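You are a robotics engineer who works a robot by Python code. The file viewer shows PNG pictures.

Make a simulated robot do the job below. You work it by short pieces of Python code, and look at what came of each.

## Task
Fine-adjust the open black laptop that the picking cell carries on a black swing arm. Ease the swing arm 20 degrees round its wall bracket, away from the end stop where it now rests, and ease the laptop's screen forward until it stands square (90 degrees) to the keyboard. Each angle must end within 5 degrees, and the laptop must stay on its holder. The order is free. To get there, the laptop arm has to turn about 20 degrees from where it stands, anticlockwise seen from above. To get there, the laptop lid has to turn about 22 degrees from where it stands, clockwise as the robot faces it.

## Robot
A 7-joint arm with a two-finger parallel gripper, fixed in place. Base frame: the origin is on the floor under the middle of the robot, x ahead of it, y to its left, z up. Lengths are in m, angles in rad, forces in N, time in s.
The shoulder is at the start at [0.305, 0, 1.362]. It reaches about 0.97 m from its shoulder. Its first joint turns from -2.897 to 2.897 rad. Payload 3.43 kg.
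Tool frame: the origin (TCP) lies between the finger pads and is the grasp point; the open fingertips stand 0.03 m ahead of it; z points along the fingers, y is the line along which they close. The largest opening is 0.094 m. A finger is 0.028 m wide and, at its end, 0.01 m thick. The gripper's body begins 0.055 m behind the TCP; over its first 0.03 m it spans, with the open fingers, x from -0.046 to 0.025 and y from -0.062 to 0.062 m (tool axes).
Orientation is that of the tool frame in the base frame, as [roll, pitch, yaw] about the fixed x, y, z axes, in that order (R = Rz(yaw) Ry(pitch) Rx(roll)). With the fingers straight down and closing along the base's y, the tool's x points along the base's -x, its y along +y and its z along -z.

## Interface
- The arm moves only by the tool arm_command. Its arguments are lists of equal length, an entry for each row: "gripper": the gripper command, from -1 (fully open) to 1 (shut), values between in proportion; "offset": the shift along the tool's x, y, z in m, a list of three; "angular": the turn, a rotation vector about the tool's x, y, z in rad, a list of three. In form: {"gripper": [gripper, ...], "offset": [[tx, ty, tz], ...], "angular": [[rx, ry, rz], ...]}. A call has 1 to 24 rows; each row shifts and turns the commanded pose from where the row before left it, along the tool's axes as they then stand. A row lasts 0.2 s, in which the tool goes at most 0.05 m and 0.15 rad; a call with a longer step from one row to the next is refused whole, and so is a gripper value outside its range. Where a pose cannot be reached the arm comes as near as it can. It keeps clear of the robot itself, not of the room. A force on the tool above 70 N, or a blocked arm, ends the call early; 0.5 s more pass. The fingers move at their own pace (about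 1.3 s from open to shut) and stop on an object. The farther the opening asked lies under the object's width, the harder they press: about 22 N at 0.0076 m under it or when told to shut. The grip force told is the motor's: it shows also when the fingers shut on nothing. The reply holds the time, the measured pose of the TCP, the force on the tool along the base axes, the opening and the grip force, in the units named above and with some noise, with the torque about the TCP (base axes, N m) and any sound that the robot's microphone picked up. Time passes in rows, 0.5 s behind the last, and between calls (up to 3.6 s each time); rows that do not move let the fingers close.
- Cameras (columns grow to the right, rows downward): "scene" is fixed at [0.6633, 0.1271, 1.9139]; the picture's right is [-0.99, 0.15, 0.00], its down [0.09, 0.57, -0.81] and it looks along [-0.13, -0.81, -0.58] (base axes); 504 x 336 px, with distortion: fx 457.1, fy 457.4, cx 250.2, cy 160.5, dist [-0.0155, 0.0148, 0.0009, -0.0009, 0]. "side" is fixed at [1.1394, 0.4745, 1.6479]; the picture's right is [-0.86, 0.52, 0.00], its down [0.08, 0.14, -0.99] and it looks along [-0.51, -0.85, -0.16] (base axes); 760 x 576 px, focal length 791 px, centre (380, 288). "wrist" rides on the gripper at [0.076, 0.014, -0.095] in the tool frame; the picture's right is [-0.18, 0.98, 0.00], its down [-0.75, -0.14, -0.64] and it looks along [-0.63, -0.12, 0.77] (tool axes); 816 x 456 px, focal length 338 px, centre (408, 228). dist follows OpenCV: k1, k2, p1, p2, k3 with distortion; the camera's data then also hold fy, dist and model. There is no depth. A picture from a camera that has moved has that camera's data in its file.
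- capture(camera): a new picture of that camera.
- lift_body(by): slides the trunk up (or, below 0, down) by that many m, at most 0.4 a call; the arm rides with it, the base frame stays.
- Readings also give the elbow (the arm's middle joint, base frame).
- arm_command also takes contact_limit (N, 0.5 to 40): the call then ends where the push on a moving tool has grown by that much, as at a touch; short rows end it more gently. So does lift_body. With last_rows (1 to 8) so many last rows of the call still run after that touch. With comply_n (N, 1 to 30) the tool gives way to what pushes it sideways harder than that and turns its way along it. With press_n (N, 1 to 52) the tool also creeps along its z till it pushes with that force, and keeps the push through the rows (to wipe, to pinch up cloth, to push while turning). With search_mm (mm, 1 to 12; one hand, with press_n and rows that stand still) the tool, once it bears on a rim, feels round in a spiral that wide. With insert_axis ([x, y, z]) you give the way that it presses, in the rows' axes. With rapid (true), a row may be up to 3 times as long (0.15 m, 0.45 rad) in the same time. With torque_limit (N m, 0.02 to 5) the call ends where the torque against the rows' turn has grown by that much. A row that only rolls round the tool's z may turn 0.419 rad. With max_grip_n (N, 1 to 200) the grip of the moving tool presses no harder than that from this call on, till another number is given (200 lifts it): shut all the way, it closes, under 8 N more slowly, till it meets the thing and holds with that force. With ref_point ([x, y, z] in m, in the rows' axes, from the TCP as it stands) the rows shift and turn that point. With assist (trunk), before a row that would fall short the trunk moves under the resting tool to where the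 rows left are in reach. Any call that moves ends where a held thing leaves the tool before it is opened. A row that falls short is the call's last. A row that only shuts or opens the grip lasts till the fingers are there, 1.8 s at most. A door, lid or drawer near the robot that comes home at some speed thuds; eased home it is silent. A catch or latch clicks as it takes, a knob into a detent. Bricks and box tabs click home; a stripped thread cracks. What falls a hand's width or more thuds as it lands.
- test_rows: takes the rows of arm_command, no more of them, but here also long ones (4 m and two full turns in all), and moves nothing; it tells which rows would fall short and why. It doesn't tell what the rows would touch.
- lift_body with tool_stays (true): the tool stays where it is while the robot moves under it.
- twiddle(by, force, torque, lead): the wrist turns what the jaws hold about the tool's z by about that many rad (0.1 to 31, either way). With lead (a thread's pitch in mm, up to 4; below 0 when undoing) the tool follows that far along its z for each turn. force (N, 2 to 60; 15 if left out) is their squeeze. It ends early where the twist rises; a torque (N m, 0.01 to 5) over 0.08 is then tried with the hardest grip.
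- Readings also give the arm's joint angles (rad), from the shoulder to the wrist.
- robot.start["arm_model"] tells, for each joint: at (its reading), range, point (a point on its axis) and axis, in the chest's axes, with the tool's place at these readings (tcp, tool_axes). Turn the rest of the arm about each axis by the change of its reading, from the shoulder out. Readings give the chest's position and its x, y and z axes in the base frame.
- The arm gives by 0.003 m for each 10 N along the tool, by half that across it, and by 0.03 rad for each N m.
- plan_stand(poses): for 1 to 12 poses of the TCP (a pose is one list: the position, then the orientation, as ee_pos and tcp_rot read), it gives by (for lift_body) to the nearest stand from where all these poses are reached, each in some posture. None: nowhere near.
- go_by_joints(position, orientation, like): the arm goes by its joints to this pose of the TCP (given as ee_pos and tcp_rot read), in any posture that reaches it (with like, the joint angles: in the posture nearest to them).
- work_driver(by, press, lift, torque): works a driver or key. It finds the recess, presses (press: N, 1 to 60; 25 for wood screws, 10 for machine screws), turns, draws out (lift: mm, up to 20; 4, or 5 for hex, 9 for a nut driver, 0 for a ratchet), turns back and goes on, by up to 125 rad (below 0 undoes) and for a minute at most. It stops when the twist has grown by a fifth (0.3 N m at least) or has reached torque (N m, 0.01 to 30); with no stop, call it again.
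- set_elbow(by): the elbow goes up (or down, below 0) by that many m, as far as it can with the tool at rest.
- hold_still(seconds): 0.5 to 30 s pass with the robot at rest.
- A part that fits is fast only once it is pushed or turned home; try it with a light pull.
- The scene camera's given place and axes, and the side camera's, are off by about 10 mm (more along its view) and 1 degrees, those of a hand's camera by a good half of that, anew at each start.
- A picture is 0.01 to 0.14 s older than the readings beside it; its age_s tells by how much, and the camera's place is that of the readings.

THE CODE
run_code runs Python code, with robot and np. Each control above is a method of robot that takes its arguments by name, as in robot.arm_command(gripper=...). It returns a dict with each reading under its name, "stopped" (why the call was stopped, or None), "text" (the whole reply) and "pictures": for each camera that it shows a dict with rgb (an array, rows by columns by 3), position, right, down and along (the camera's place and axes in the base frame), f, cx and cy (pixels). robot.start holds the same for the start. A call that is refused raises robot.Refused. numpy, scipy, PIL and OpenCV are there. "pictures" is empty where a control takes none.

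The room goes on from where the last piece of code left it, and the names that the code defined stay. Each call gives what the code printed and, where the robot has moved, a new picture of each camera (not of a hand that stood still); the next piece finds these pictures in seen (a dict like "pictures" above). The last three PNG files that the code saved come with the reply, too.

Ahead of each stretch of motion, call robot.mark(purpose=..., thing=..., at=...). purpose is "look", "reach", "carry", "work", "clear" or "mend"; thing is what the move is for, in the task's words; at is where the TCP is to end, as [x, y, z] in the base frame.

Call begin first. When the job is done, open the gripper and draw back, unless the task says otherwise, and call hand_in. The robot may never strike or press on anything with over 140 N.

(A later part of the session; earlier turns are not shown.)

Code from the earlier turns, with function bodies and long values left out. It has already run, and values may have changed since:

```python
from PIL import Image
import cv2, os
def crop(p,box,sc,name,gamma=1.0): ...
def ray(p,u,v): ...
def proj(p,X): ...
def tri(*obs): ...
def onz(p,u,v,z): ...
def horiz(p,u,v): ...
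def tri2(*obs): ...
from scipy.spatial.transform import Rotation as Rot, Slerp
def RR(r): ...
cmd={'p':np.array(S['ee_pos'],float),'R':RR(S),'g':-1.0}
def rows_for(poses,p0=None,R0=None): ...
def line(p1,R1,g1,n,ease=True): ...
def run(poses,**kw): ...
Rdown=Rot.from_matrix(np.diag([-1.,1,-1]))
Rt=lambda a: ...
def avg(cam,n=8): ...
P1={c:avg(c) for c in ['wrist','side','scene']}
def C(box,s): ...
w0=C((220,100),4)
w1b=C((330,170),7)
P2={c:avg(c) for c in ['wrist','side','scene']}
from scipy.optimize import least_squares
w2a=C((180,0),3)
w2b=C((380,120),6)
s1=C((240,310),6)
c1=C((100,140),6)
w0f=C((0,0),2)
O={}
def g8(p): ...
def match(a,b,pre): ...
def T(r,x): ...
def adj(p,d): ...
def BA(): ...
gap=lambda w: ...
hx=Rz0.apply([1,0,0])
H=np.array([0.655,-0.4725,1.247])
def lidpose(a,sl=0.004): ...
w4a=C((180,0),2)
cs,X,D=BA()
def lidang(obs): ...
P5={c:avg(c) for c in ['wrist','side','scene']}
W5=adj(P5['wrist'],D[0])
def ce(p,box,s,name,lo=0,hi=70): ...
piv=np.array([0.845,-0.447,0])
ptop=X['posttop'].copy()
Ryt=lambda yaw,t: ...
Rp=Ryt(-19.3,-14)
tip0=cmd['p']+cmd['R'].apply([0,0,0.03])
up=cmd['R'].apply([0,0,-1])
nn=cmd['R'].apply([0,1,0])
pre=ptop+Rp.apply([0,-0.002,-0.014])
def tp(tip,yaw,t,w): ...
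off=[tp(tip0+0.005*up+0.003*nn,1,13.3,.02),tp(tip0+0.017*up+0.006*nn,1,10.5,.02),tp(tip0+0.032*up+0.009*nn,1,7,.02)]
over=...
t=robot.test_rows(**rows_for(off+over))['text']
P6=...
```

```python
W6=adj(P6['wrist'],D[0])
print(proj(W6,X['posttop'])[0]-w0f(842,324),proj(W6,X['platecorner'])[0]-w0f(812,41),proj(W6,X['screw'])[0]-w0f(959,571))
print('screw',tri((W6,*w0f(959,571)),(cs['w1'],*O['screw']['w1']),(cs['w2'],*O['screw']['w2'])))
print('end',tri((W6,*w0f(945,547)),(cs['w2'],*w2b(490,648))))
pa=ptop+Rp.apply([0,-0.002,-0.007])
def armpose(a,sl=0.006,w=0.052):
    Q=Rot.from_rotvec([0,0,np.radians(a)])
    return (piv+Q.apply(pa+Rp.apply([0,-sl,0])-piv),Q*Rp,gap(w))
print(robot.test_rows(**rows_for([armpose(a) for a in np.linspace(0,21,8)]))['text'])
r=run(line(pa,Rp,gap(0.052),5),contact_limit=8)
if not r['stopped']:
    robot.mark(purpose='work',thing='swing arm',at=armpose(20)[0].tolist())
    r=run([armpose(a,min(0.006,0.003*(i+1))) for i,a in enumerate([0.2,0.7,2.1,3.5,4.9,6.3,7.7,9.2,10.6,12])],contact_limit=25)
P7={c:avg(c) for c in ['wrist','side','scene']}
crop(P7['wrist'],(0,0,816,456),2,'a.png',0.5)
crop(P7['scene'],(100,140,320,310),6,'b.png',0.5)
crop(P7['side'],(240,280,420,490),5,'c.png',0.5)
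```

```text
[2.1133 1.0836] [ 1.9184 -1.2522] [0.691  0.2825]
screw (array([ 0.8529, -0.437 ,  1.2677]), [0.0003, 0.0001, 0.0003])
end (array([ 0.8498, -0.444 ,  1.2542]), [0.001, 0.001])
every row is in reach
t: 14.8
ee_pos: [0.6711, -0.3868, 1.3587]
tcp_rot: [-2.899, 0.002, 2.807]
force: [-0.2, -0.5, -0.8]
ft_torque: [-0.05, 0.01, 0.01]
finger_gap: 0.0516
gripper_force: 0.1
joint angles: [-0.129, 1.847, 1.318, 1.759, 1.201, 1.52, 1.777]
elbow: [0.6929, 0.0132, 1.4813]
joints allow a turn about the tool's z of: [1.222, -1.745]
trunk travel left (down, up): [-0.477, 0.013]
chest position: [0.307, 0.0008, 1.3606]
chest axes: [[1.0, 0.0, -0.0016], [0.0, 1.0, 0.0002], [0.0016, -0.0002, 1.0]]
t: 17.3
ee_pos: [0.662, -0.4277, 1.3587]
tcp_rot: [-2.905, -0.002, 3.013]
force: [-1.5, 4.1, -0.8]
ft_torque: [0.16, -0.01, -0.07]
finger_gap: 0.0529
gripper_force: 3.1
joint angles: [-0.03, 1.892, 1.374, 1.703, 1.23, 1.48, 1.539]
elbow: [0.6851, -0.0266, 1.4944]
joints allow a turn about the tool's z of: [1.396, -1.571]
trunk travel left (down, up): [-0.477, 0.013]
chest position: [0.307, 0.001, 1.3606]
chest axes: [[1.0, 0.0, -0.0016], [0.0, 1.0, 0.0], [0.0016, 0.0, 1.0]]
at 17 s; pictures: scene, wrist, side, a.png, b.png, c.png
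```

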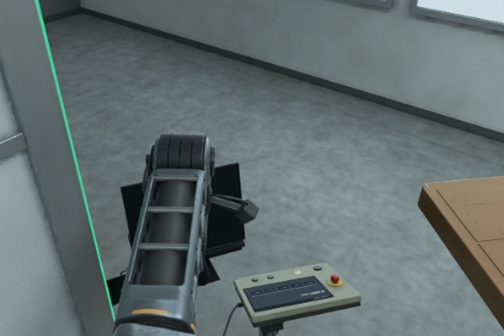

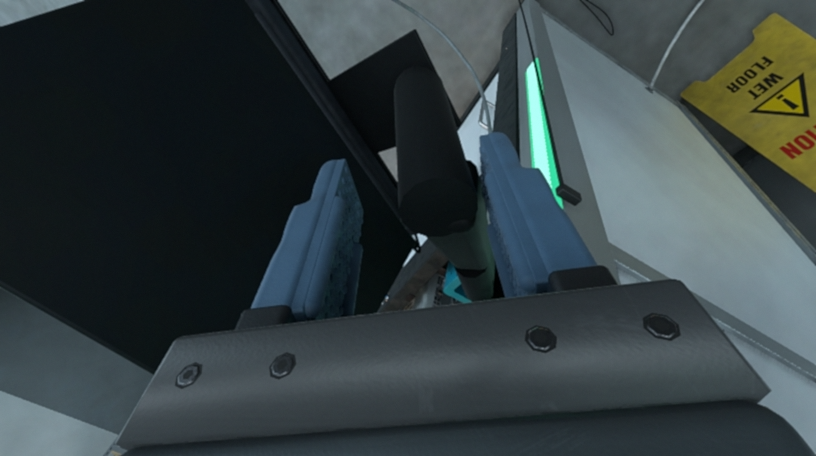

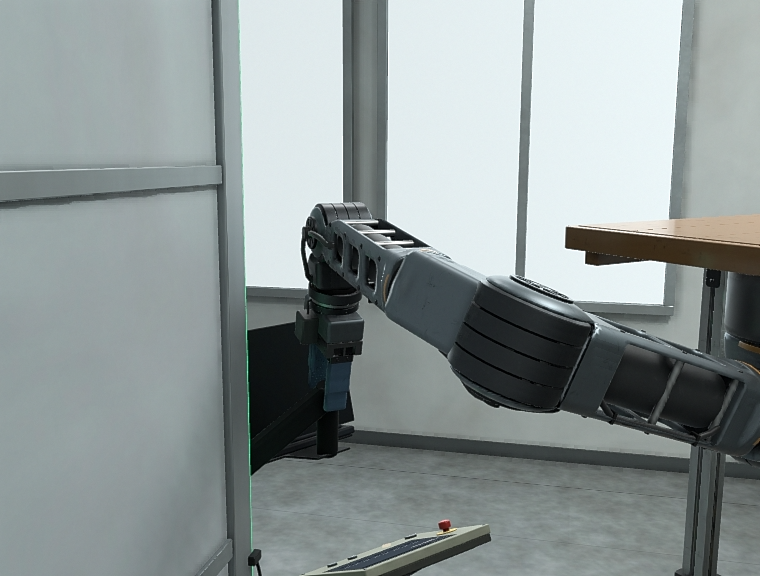

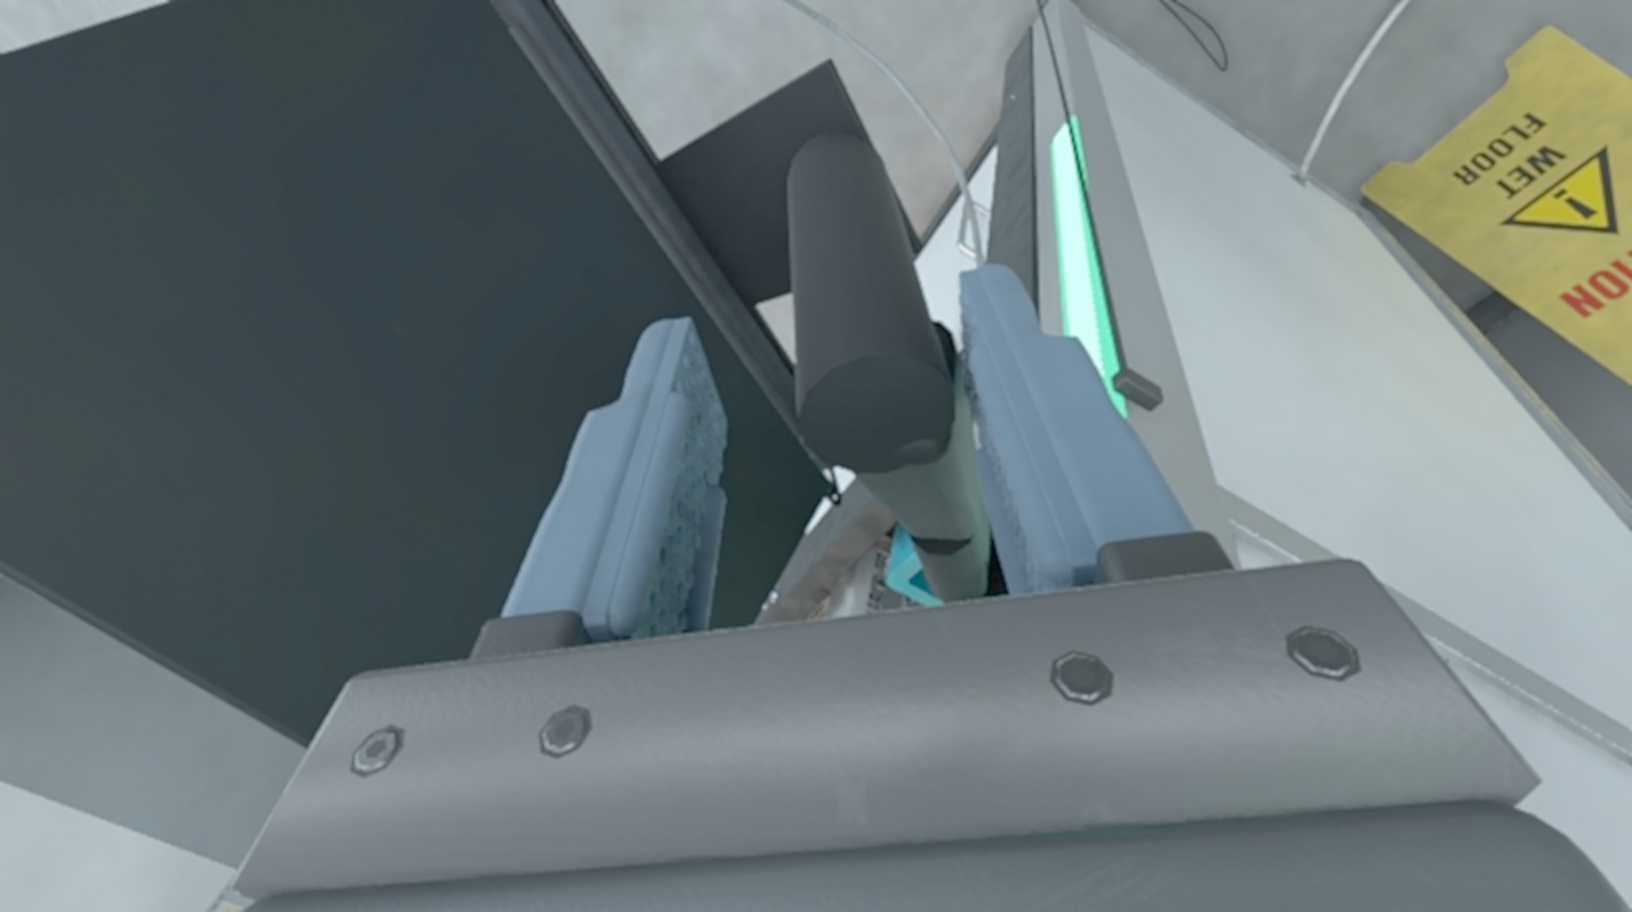

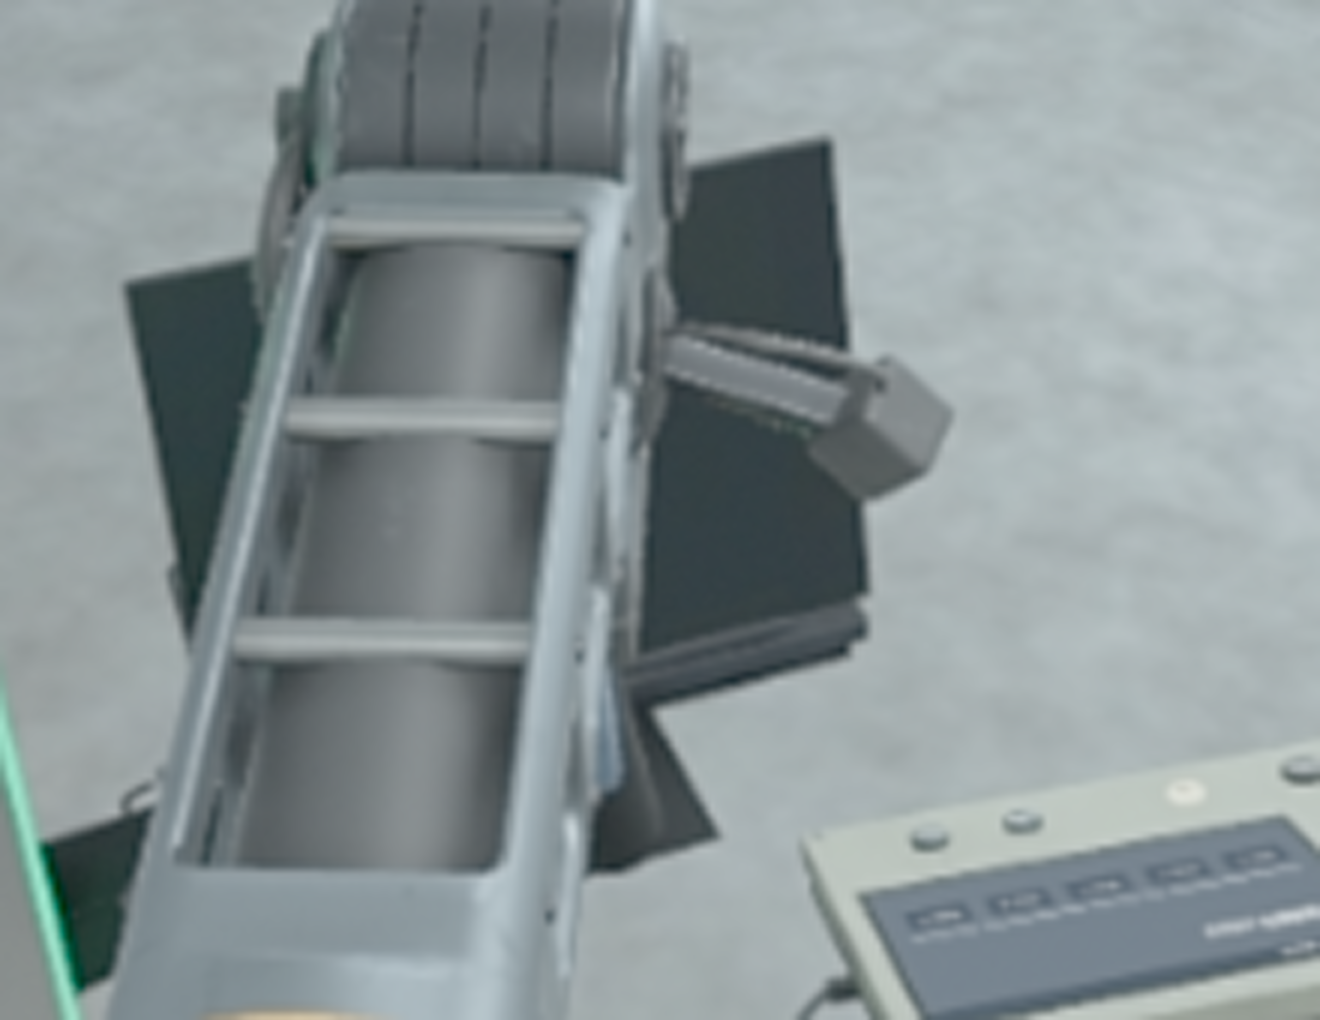

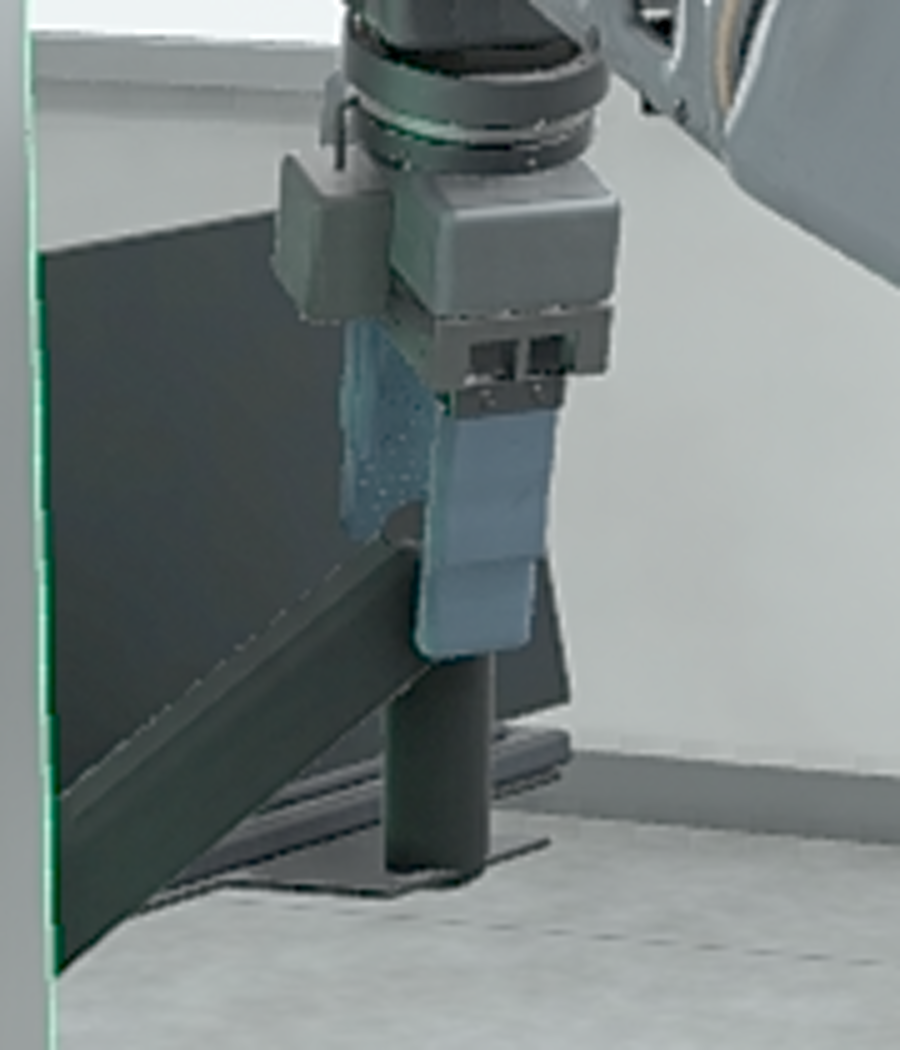

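```python
s3=C((240,280),5)
X['platefar']=tri((cs['sd'],*s1(510,948)),(cs['sc'],*c1(514,985)))[0]
def fit(obs,free=True):
    def model(k,x):
        p=X[k]
        if k.startswith('lidtop'): p=H+Rot.from_rotvec(hx*np.radians(x[3])).apply(p-H)
        c=np.array([x[1],x[2],0]);return c+Rot.from_rotvec([0,0,np.radians(x[0])]).apply(p-c)
    f=lambda x:np.concatenate([proj(v,model(k,x))[0]-u for v,k,u in obs]+[(x[1:3]-piv[:2])/(0.05 if free else 1e-5)])
    s=least_squares(f,[12,piv[0],piv[1],21.3],x_scale=[1,.01,.01,1]);print(s.x,s.fun.round(1));return s.x
W7=adj(P7['wrist'],D[0]);SC=cs['sc'];SD=cs['sd']
obs=[(SC,'lidtop far',c1(124,286)),(SC,'lidtop back',c1(831,138)),(SC,'lidbot near',c1(869,592)),(SC,'platecorner',c1(720,835)),(SD,'lidbot near',s3(570,701)),(SD,'platecorner',s3(551,841)),(SD,'platefar',s3(390,893)),(W7,'platecorner',w0f(831,59)),(W7,'posttop',w0f(876,414))]
fit(obs);fit(obs,False);fit(obs[:-2])
```

```text
[12.6045  0.8248 -0.4524 21.6659] [ 0.6  0.4 -0.4 -0.3  0.3  0.5  1.3  0.4  0.4 -0.2  1.3 -0.5  1.8 -0.1
 -1.5  0.   0.6  1.7 -0.4 -0.1]
[11.4768  0.845  -0.447  21.412 ] [ 0.7 -0.5  0.2  0.2  0.5  0.9  0.3  0.5  0.8  0.   0.2 -0.2  0.2 -0.
 -0.3  3.6  0.2  6.3 -0.  -0. ]
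[11.9276  0.841  -0.4455 20.8857] [ 0.3 -0.  -0.2  0.1 -0.1  0.5  0.2  0.2 -0.1 -0.1 -0.2 -0.4 -0.  -0.1
 -0.1  0. ]
at 17 s; pictures: none, as the robot has not moved
```

```python
r=run([armpose(a) for a in [13.3,14.7,16.1,17.5,18.9,20.1]],contact_limit=25)
P8={c:avg(c) for c in ['wrist','side','scene']}
crop(P8['wrist'],(0,0,816,456),2,'a.png',0.5)
crop(P8['scene'],(100,140,320,310),6,'b.png',0.5)
crop(P8['side'],(240,280,420,490),5,'c.png',0.5)
```

```text
t: 18.9
ee_pos: [0.6614, -0.4521, 1.3599]
tcp_rot: [-2.906, 0.002, -3.129]
force: [1.5, 3.4, -1.7]
ft_torque: [0.12, -0.06, -0.08]
finger_gap: 0.0526
gripper_force: 2.7
joint angles: [0.031, 1.918, 1.412, 1.656, 1.255, 1.459, 1.393]
elbow: [0.6806, -0.0507, 1.5068]
joints allow a turn about the tool's z of: [1.571, -1.571]
trunk travel left (down, up): [-0.477, 0.013]
chest position: [0.307, 0.0009, 1.3606]
chest axes: [[1.0, 0.0, -0.0016], [0.0, 1.0, 0.0001], [0.0016, -0.0001, 1.0]]
at 19 s; pictures: scene, wrist, side, a.png, b.png, c.png
```

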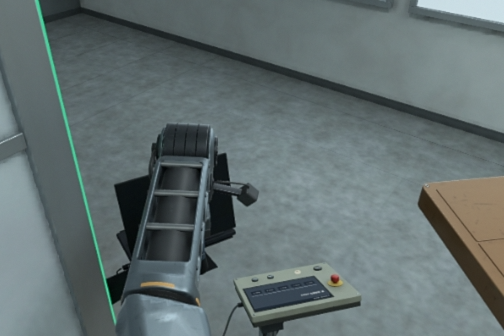

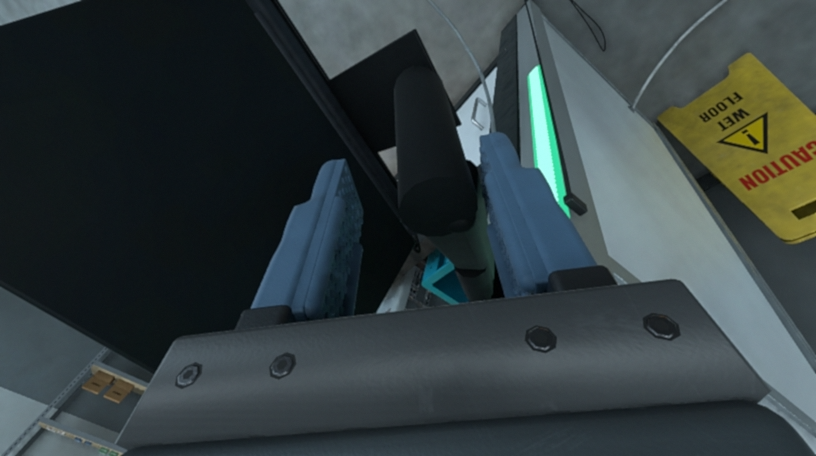

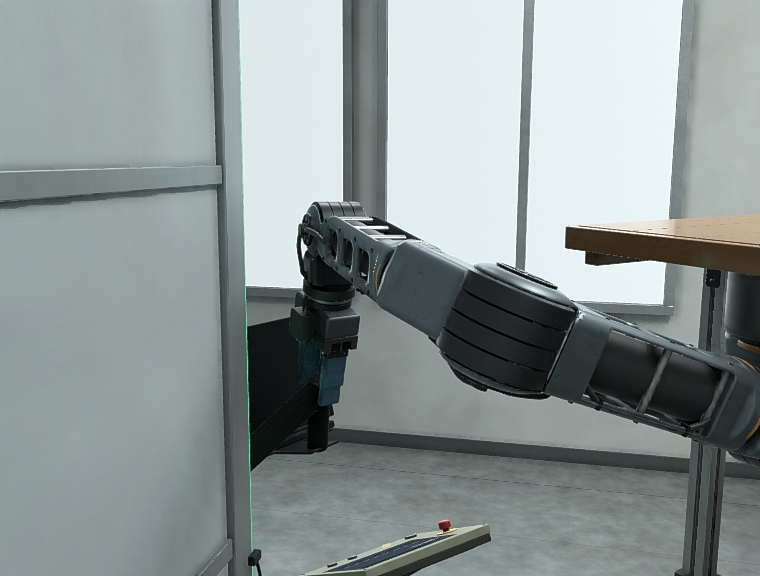

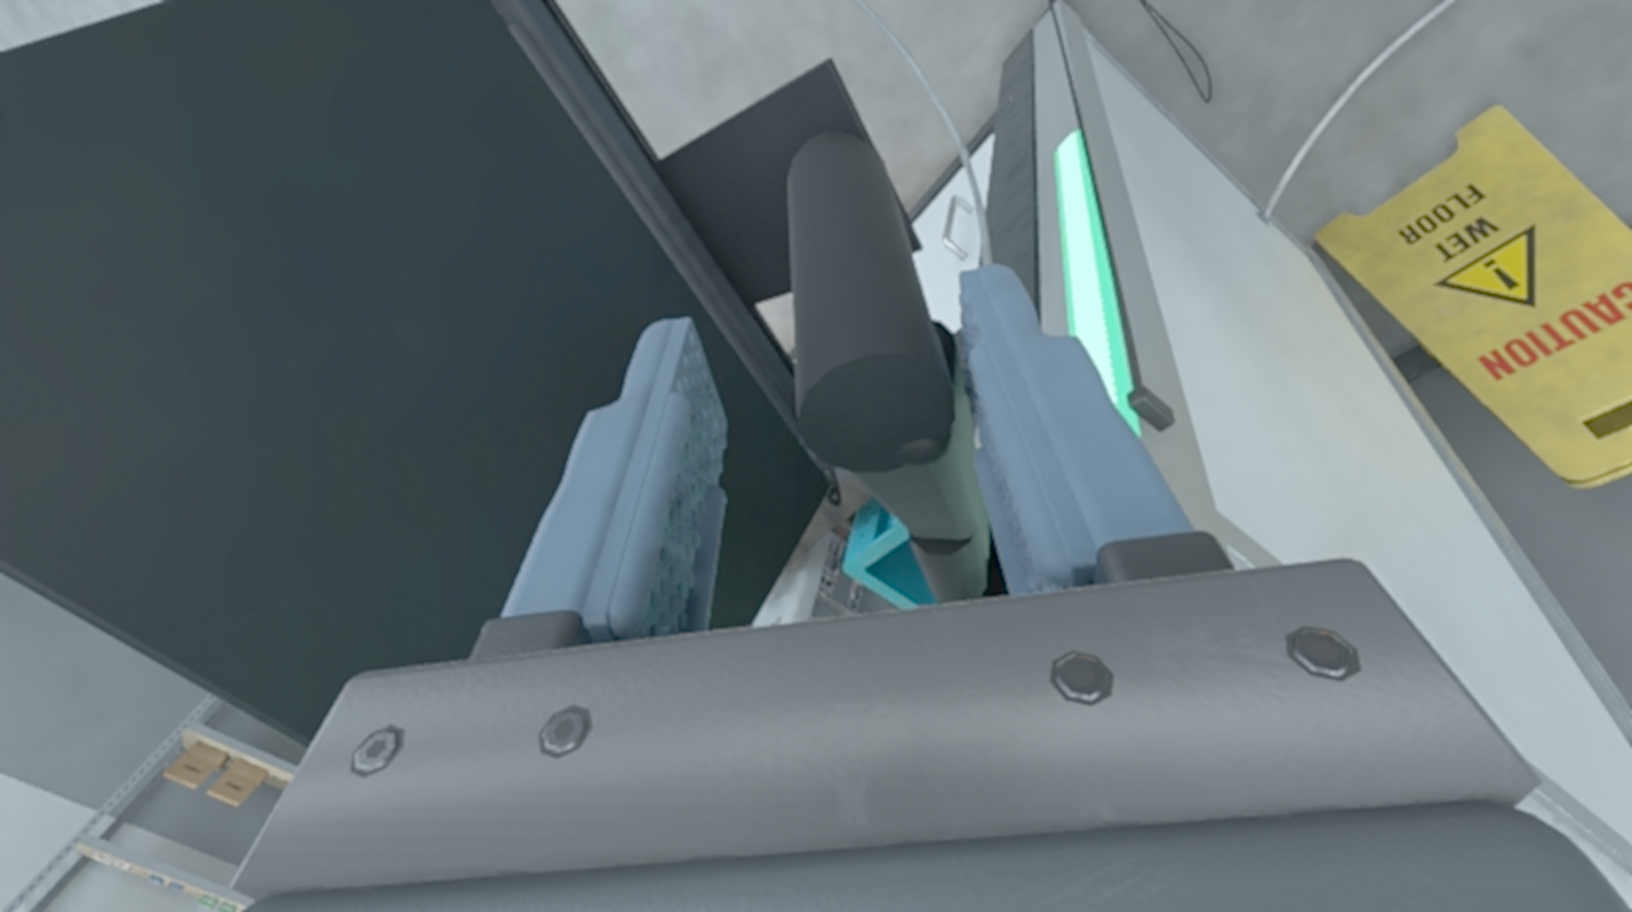

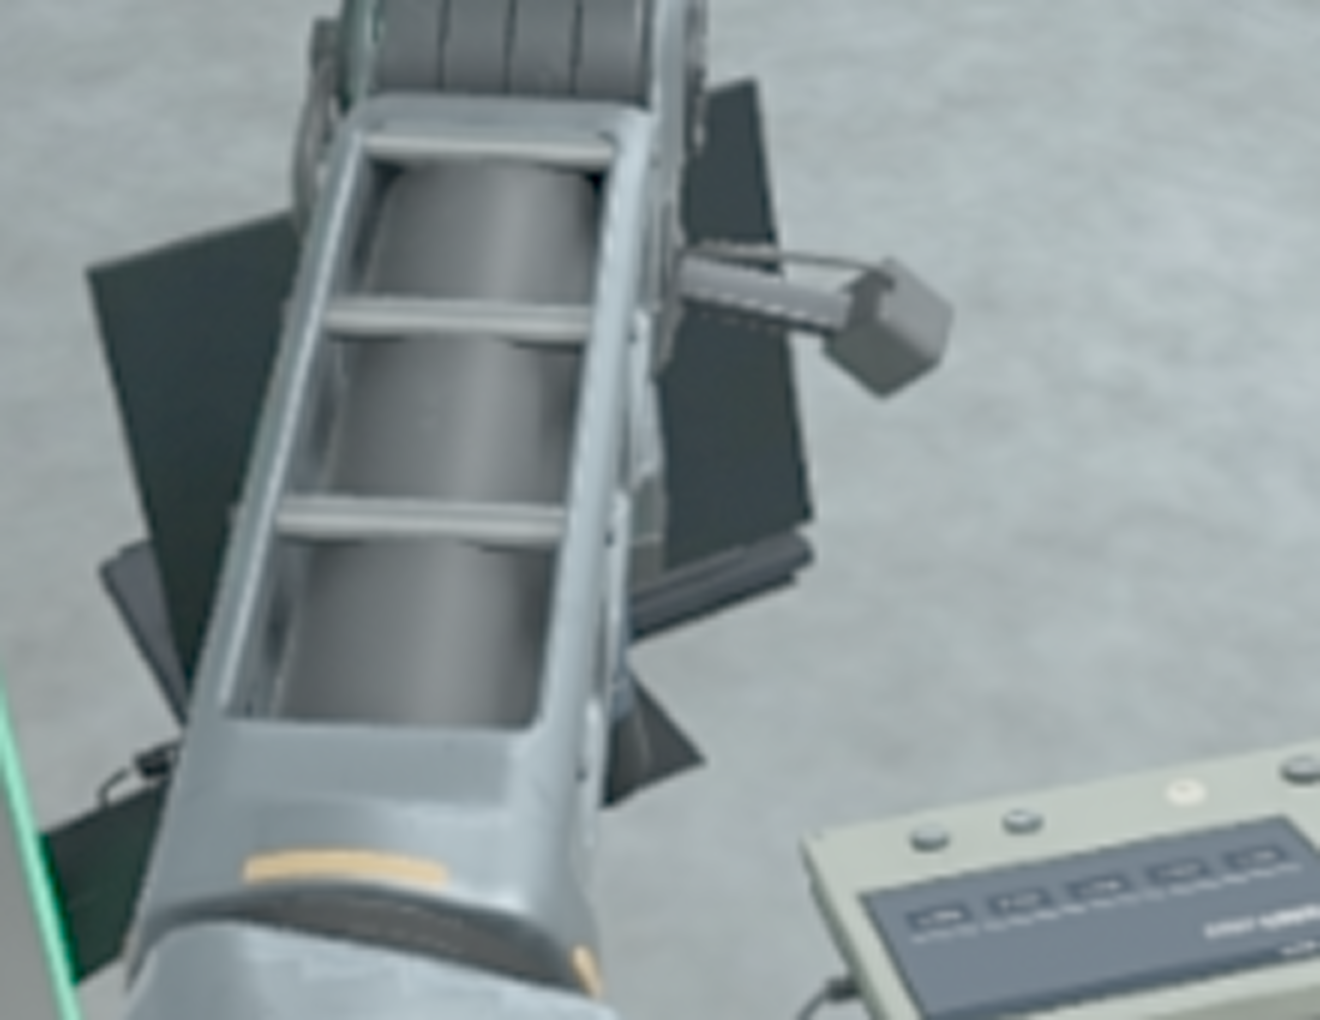

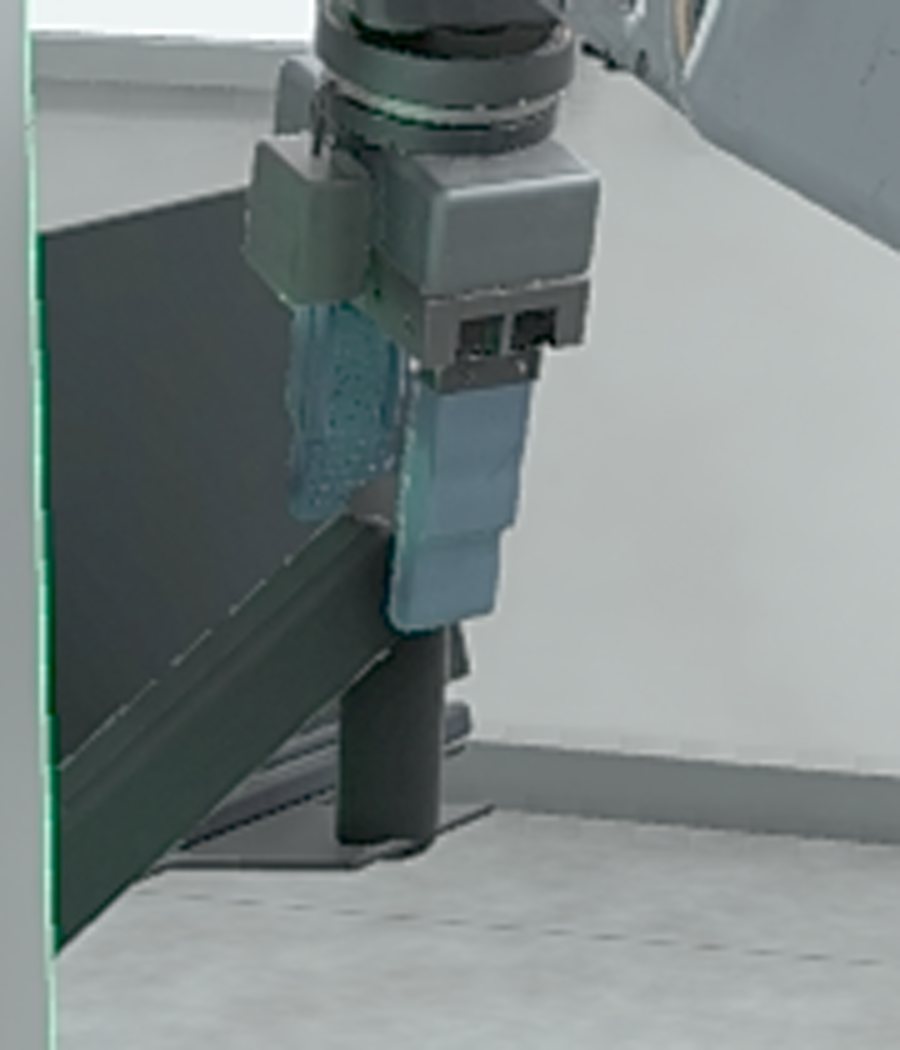

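```python
obs=[(SC,'lidtop far',c1(86,271)),(SC,'lidtop back',c1(755,78)),(SC,'lidbot near',c1(813,516)),(SC,'platecorner',c1(707,762)),(SD,'lidbot near',s3(469,675)),(SD,'platecorner',s3(496,806)),(SD,'platefar',s3(355,865))]
fit(obs);fit(obs,False)
```

```text
[19.8662  0.8409 -0.4462 20.9711] [ 0.4  0.1 -0.3 -0.1 -0.3  0.8  0.1 -0.4  0.2 -0.2 -0.3  0.   0.1 -0.1
 -0.1  0. ]
[19.639   0.845  -0.447  20.9542] [ 0.7 -0.4  0.1 -0.2 -0.1  0.6  0.1 -0.6  0.4 -0.3 -0.5 -0.1 -0.1 -0.3
 -0.   0. ]
at 19 s; pictures: none, as the robot has not moved
```

```python
p=cmd['p'].copy();R=cmd['R']
end=np.array([0.56,-0.41,1.49])
ps=[(p+R.apply([0,0.004,-0.003]),R,gap(0.062)),(p+R.apply([0,0.007,-0.016]),R,gap(0.074)),(p+R.apply([0,0.008,-0.038]),R,gap(0.086)),
    ([0.653,-0.431,1.42],Ryt(0.6,-12),-1),([0.636,-0.423,1.445],Ryt(0.4,-9),-1),([0.611,-0.417,1.466],Ryt(0.3,-6),-1),([0.585,-0.413,1.48],Ryt(0.1,-3),-1),([0.567,-0.411,1.487],Ryt(0,-1),-1),(end,Rdown,-1)]
t=robot.test_rows(**rows_for(ps))['text'];print(t)
if t.startswith('every'):
    robot.mark(purpose='clear',thing='swing arm',at=end.tolist())
    r=run(ps)
    P9={c:avg(c) for c in ['wrist','side','scene']}
    crop(P9['wrist'],(0,0,816,456),2,'a.png',0.5)
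    crop(P9['scene'],(100,140,320,310),6,'b.png',0.5)
    crop(P9['side'],(240,280,420,490),5,'c.png',0.5)
```

```text
every row is in reach
t: 21.1
ee_pos: [0.5583, -0.4093, 1.4927]
tcp_rot: [-3.14, 0.004, 3.141]
force: [-0.2, 0.6, 0.1]
ft_torque: [-0.05, -0.02, 0.0]
finger_gap: 0.0935
gripper_force: 0.1
joint angles: [0.131, 2.089, 1.208, 1.609, 1.016, 1.864, 1.223]
elbow: [0.6388, -0.0789, 1.5779]
joints allow a turn about the tool's z of: [1.745, 0.0]
trunk travel left (down, up): [-0.477, 0.013]
chest position: [0.3077, -0.0004, 1.3626]
chest axes: [[1.0, 0.0, -0.0015], [0.0, 1.0, 0.0004], [0.0015, -0.0004, 1.0]]
at 21 s; pictures: scene, wrist, side, a.png, b.png, c.png
```

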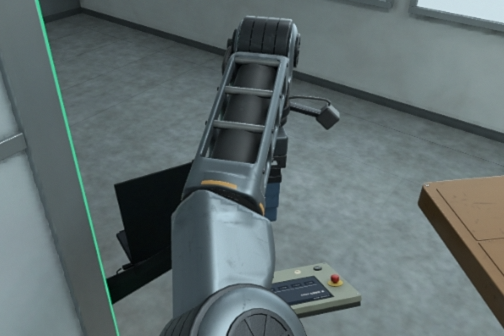

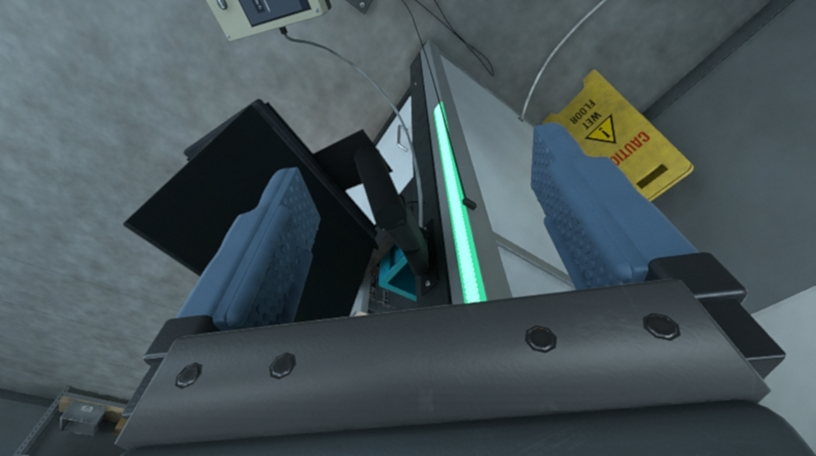

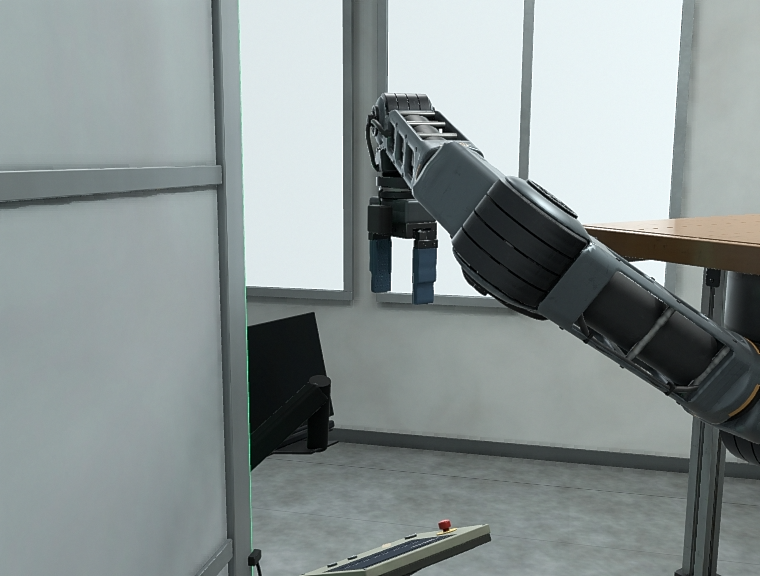

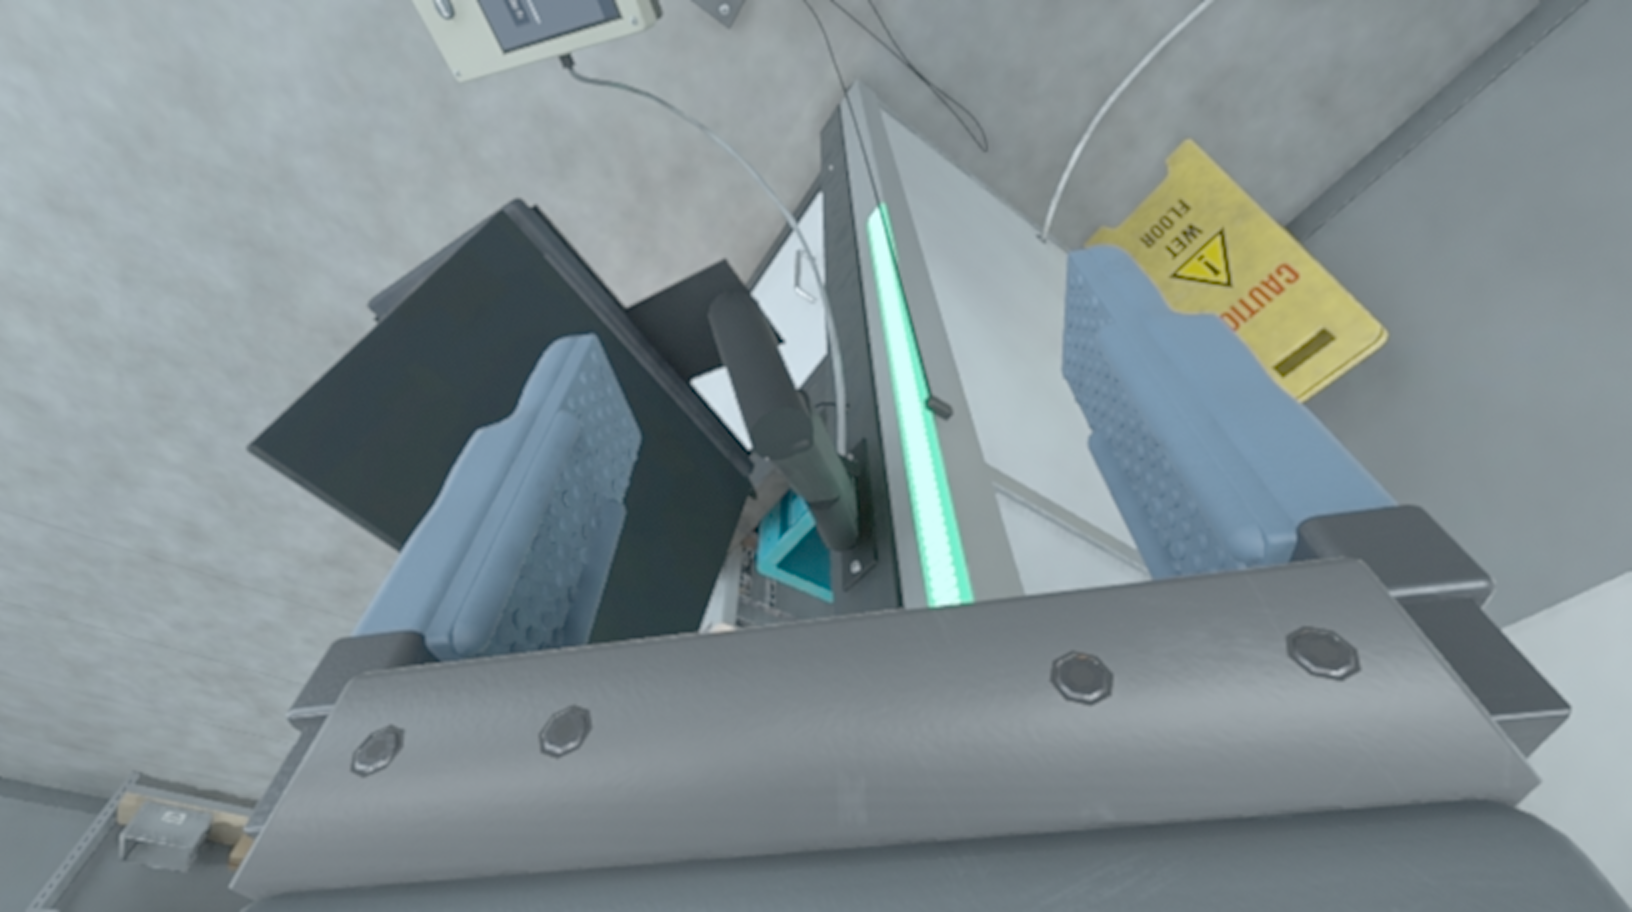

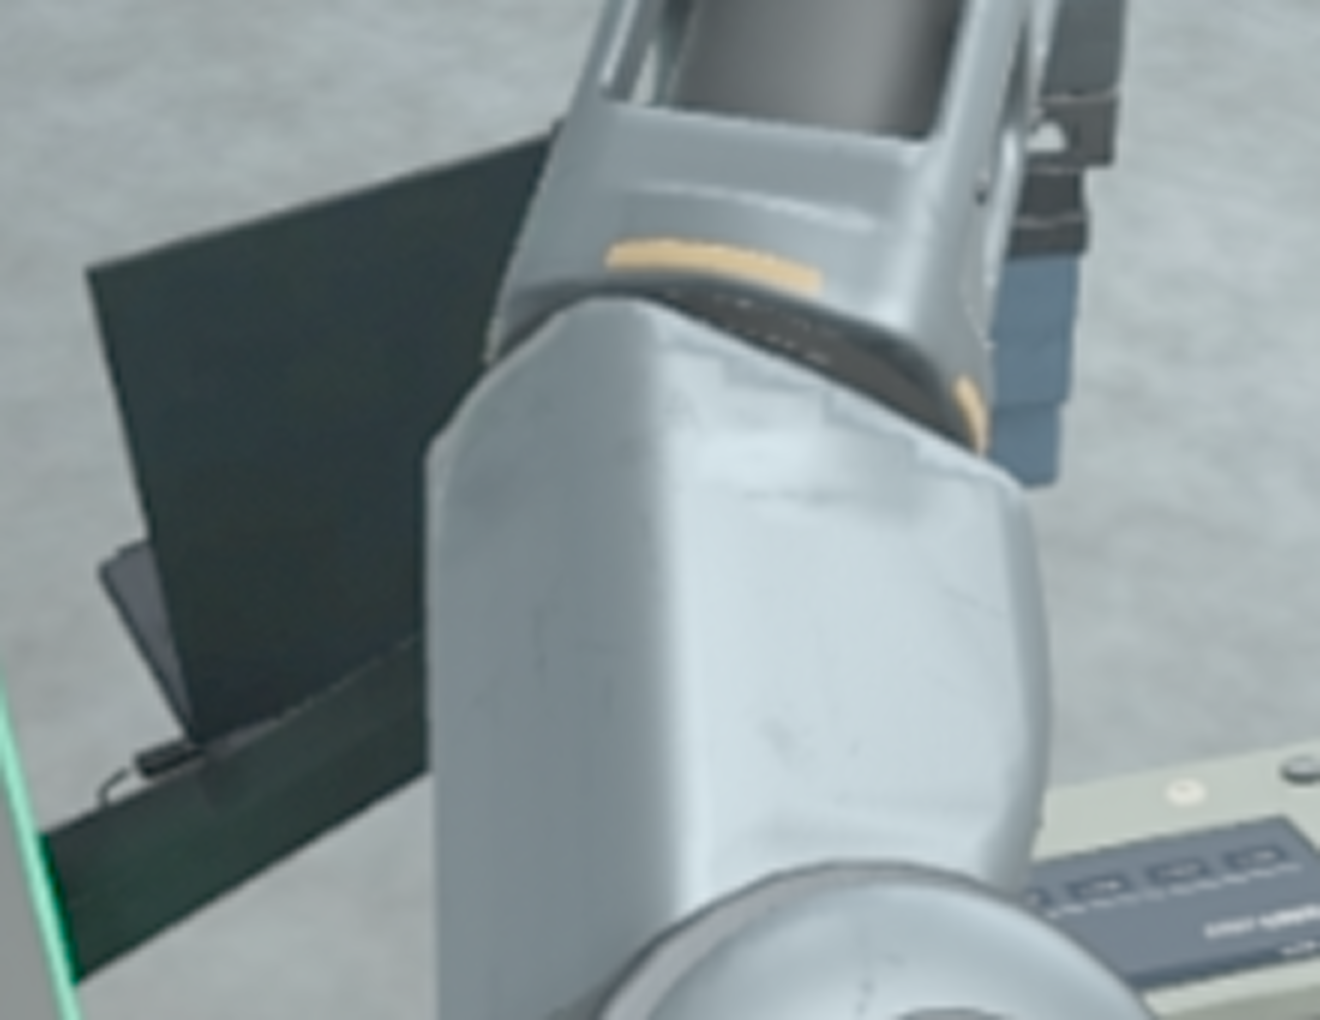

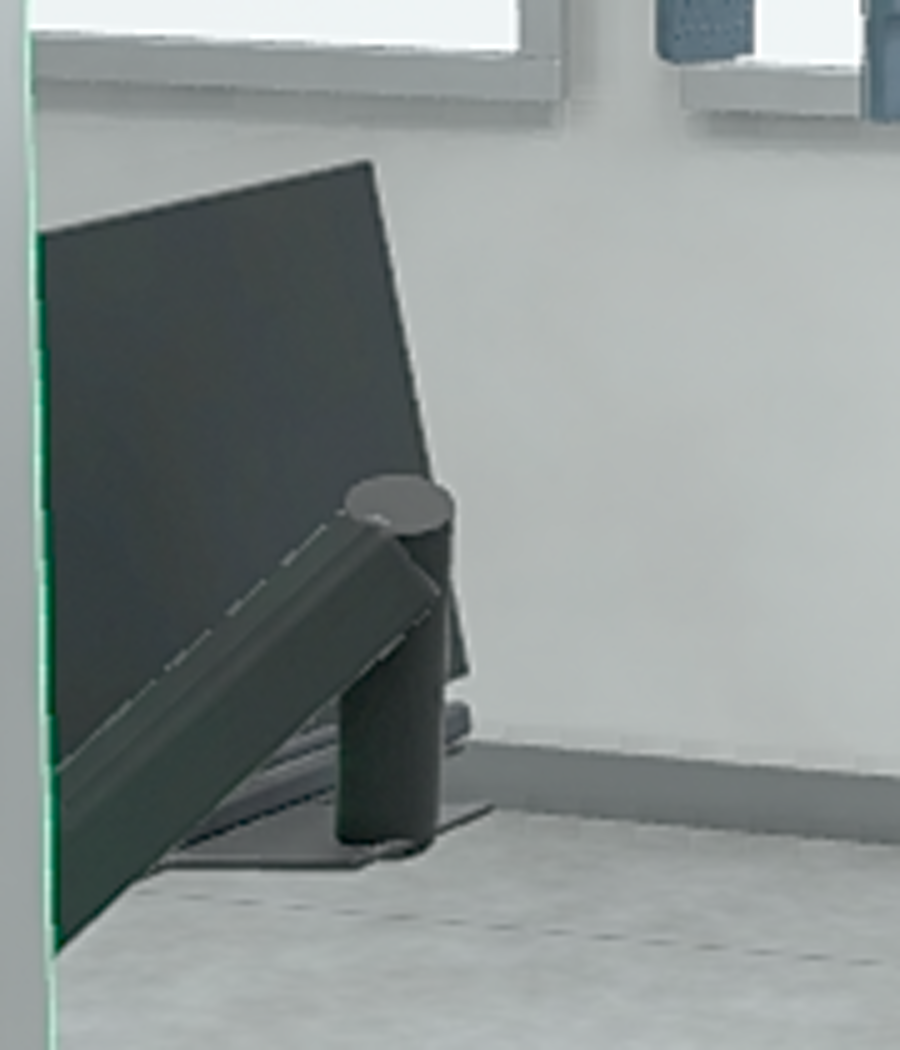

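```python
W9=adj(P9['wrist'],D[0])
obs=[(SC,'lidtop far',c1(86,271)),(SD,'lidtop back',s3(372,161)),(SD,'posttop',s3(399,505)),(SD,'lidbot near',s3(469,675)),(SD,'platecorner',s3(496,806)),(SD,'platefar',s3(355,865)),(W9,'lidtop back',w0f(251,445)),(W9,'platecorner',w0f(726,259)),(W9,'frontcorner',w0f(368,303))]
x=fit(obs)
a=Rot.from_rotvec(hx*np.radians(x[3])).apply(X['lidtop back']-X['lidbot near']);b=X['frontcorner']-X['rearcorner']
print('lid to keyboard',np.degrees(np.arccos(a@b/np.linalg.norm(a)/np.linalg.norm(b))))
```

```text
[19.116   0.8484 -0.4485 21.7839] [ 1.  -1.2  1.1 -0.1  0.7 -0.3  1.6 -0.2  0.1  0.   0.2 -0.2  0.5  2.
 -0.9  0.8  0.2 -0.6  0.1 -0. ]
lid to keyboard 89.58657453429896
at 21 s; pictures: none, as the robot has not moved
```

Request:
hand_in()

```text
Handed in.
```

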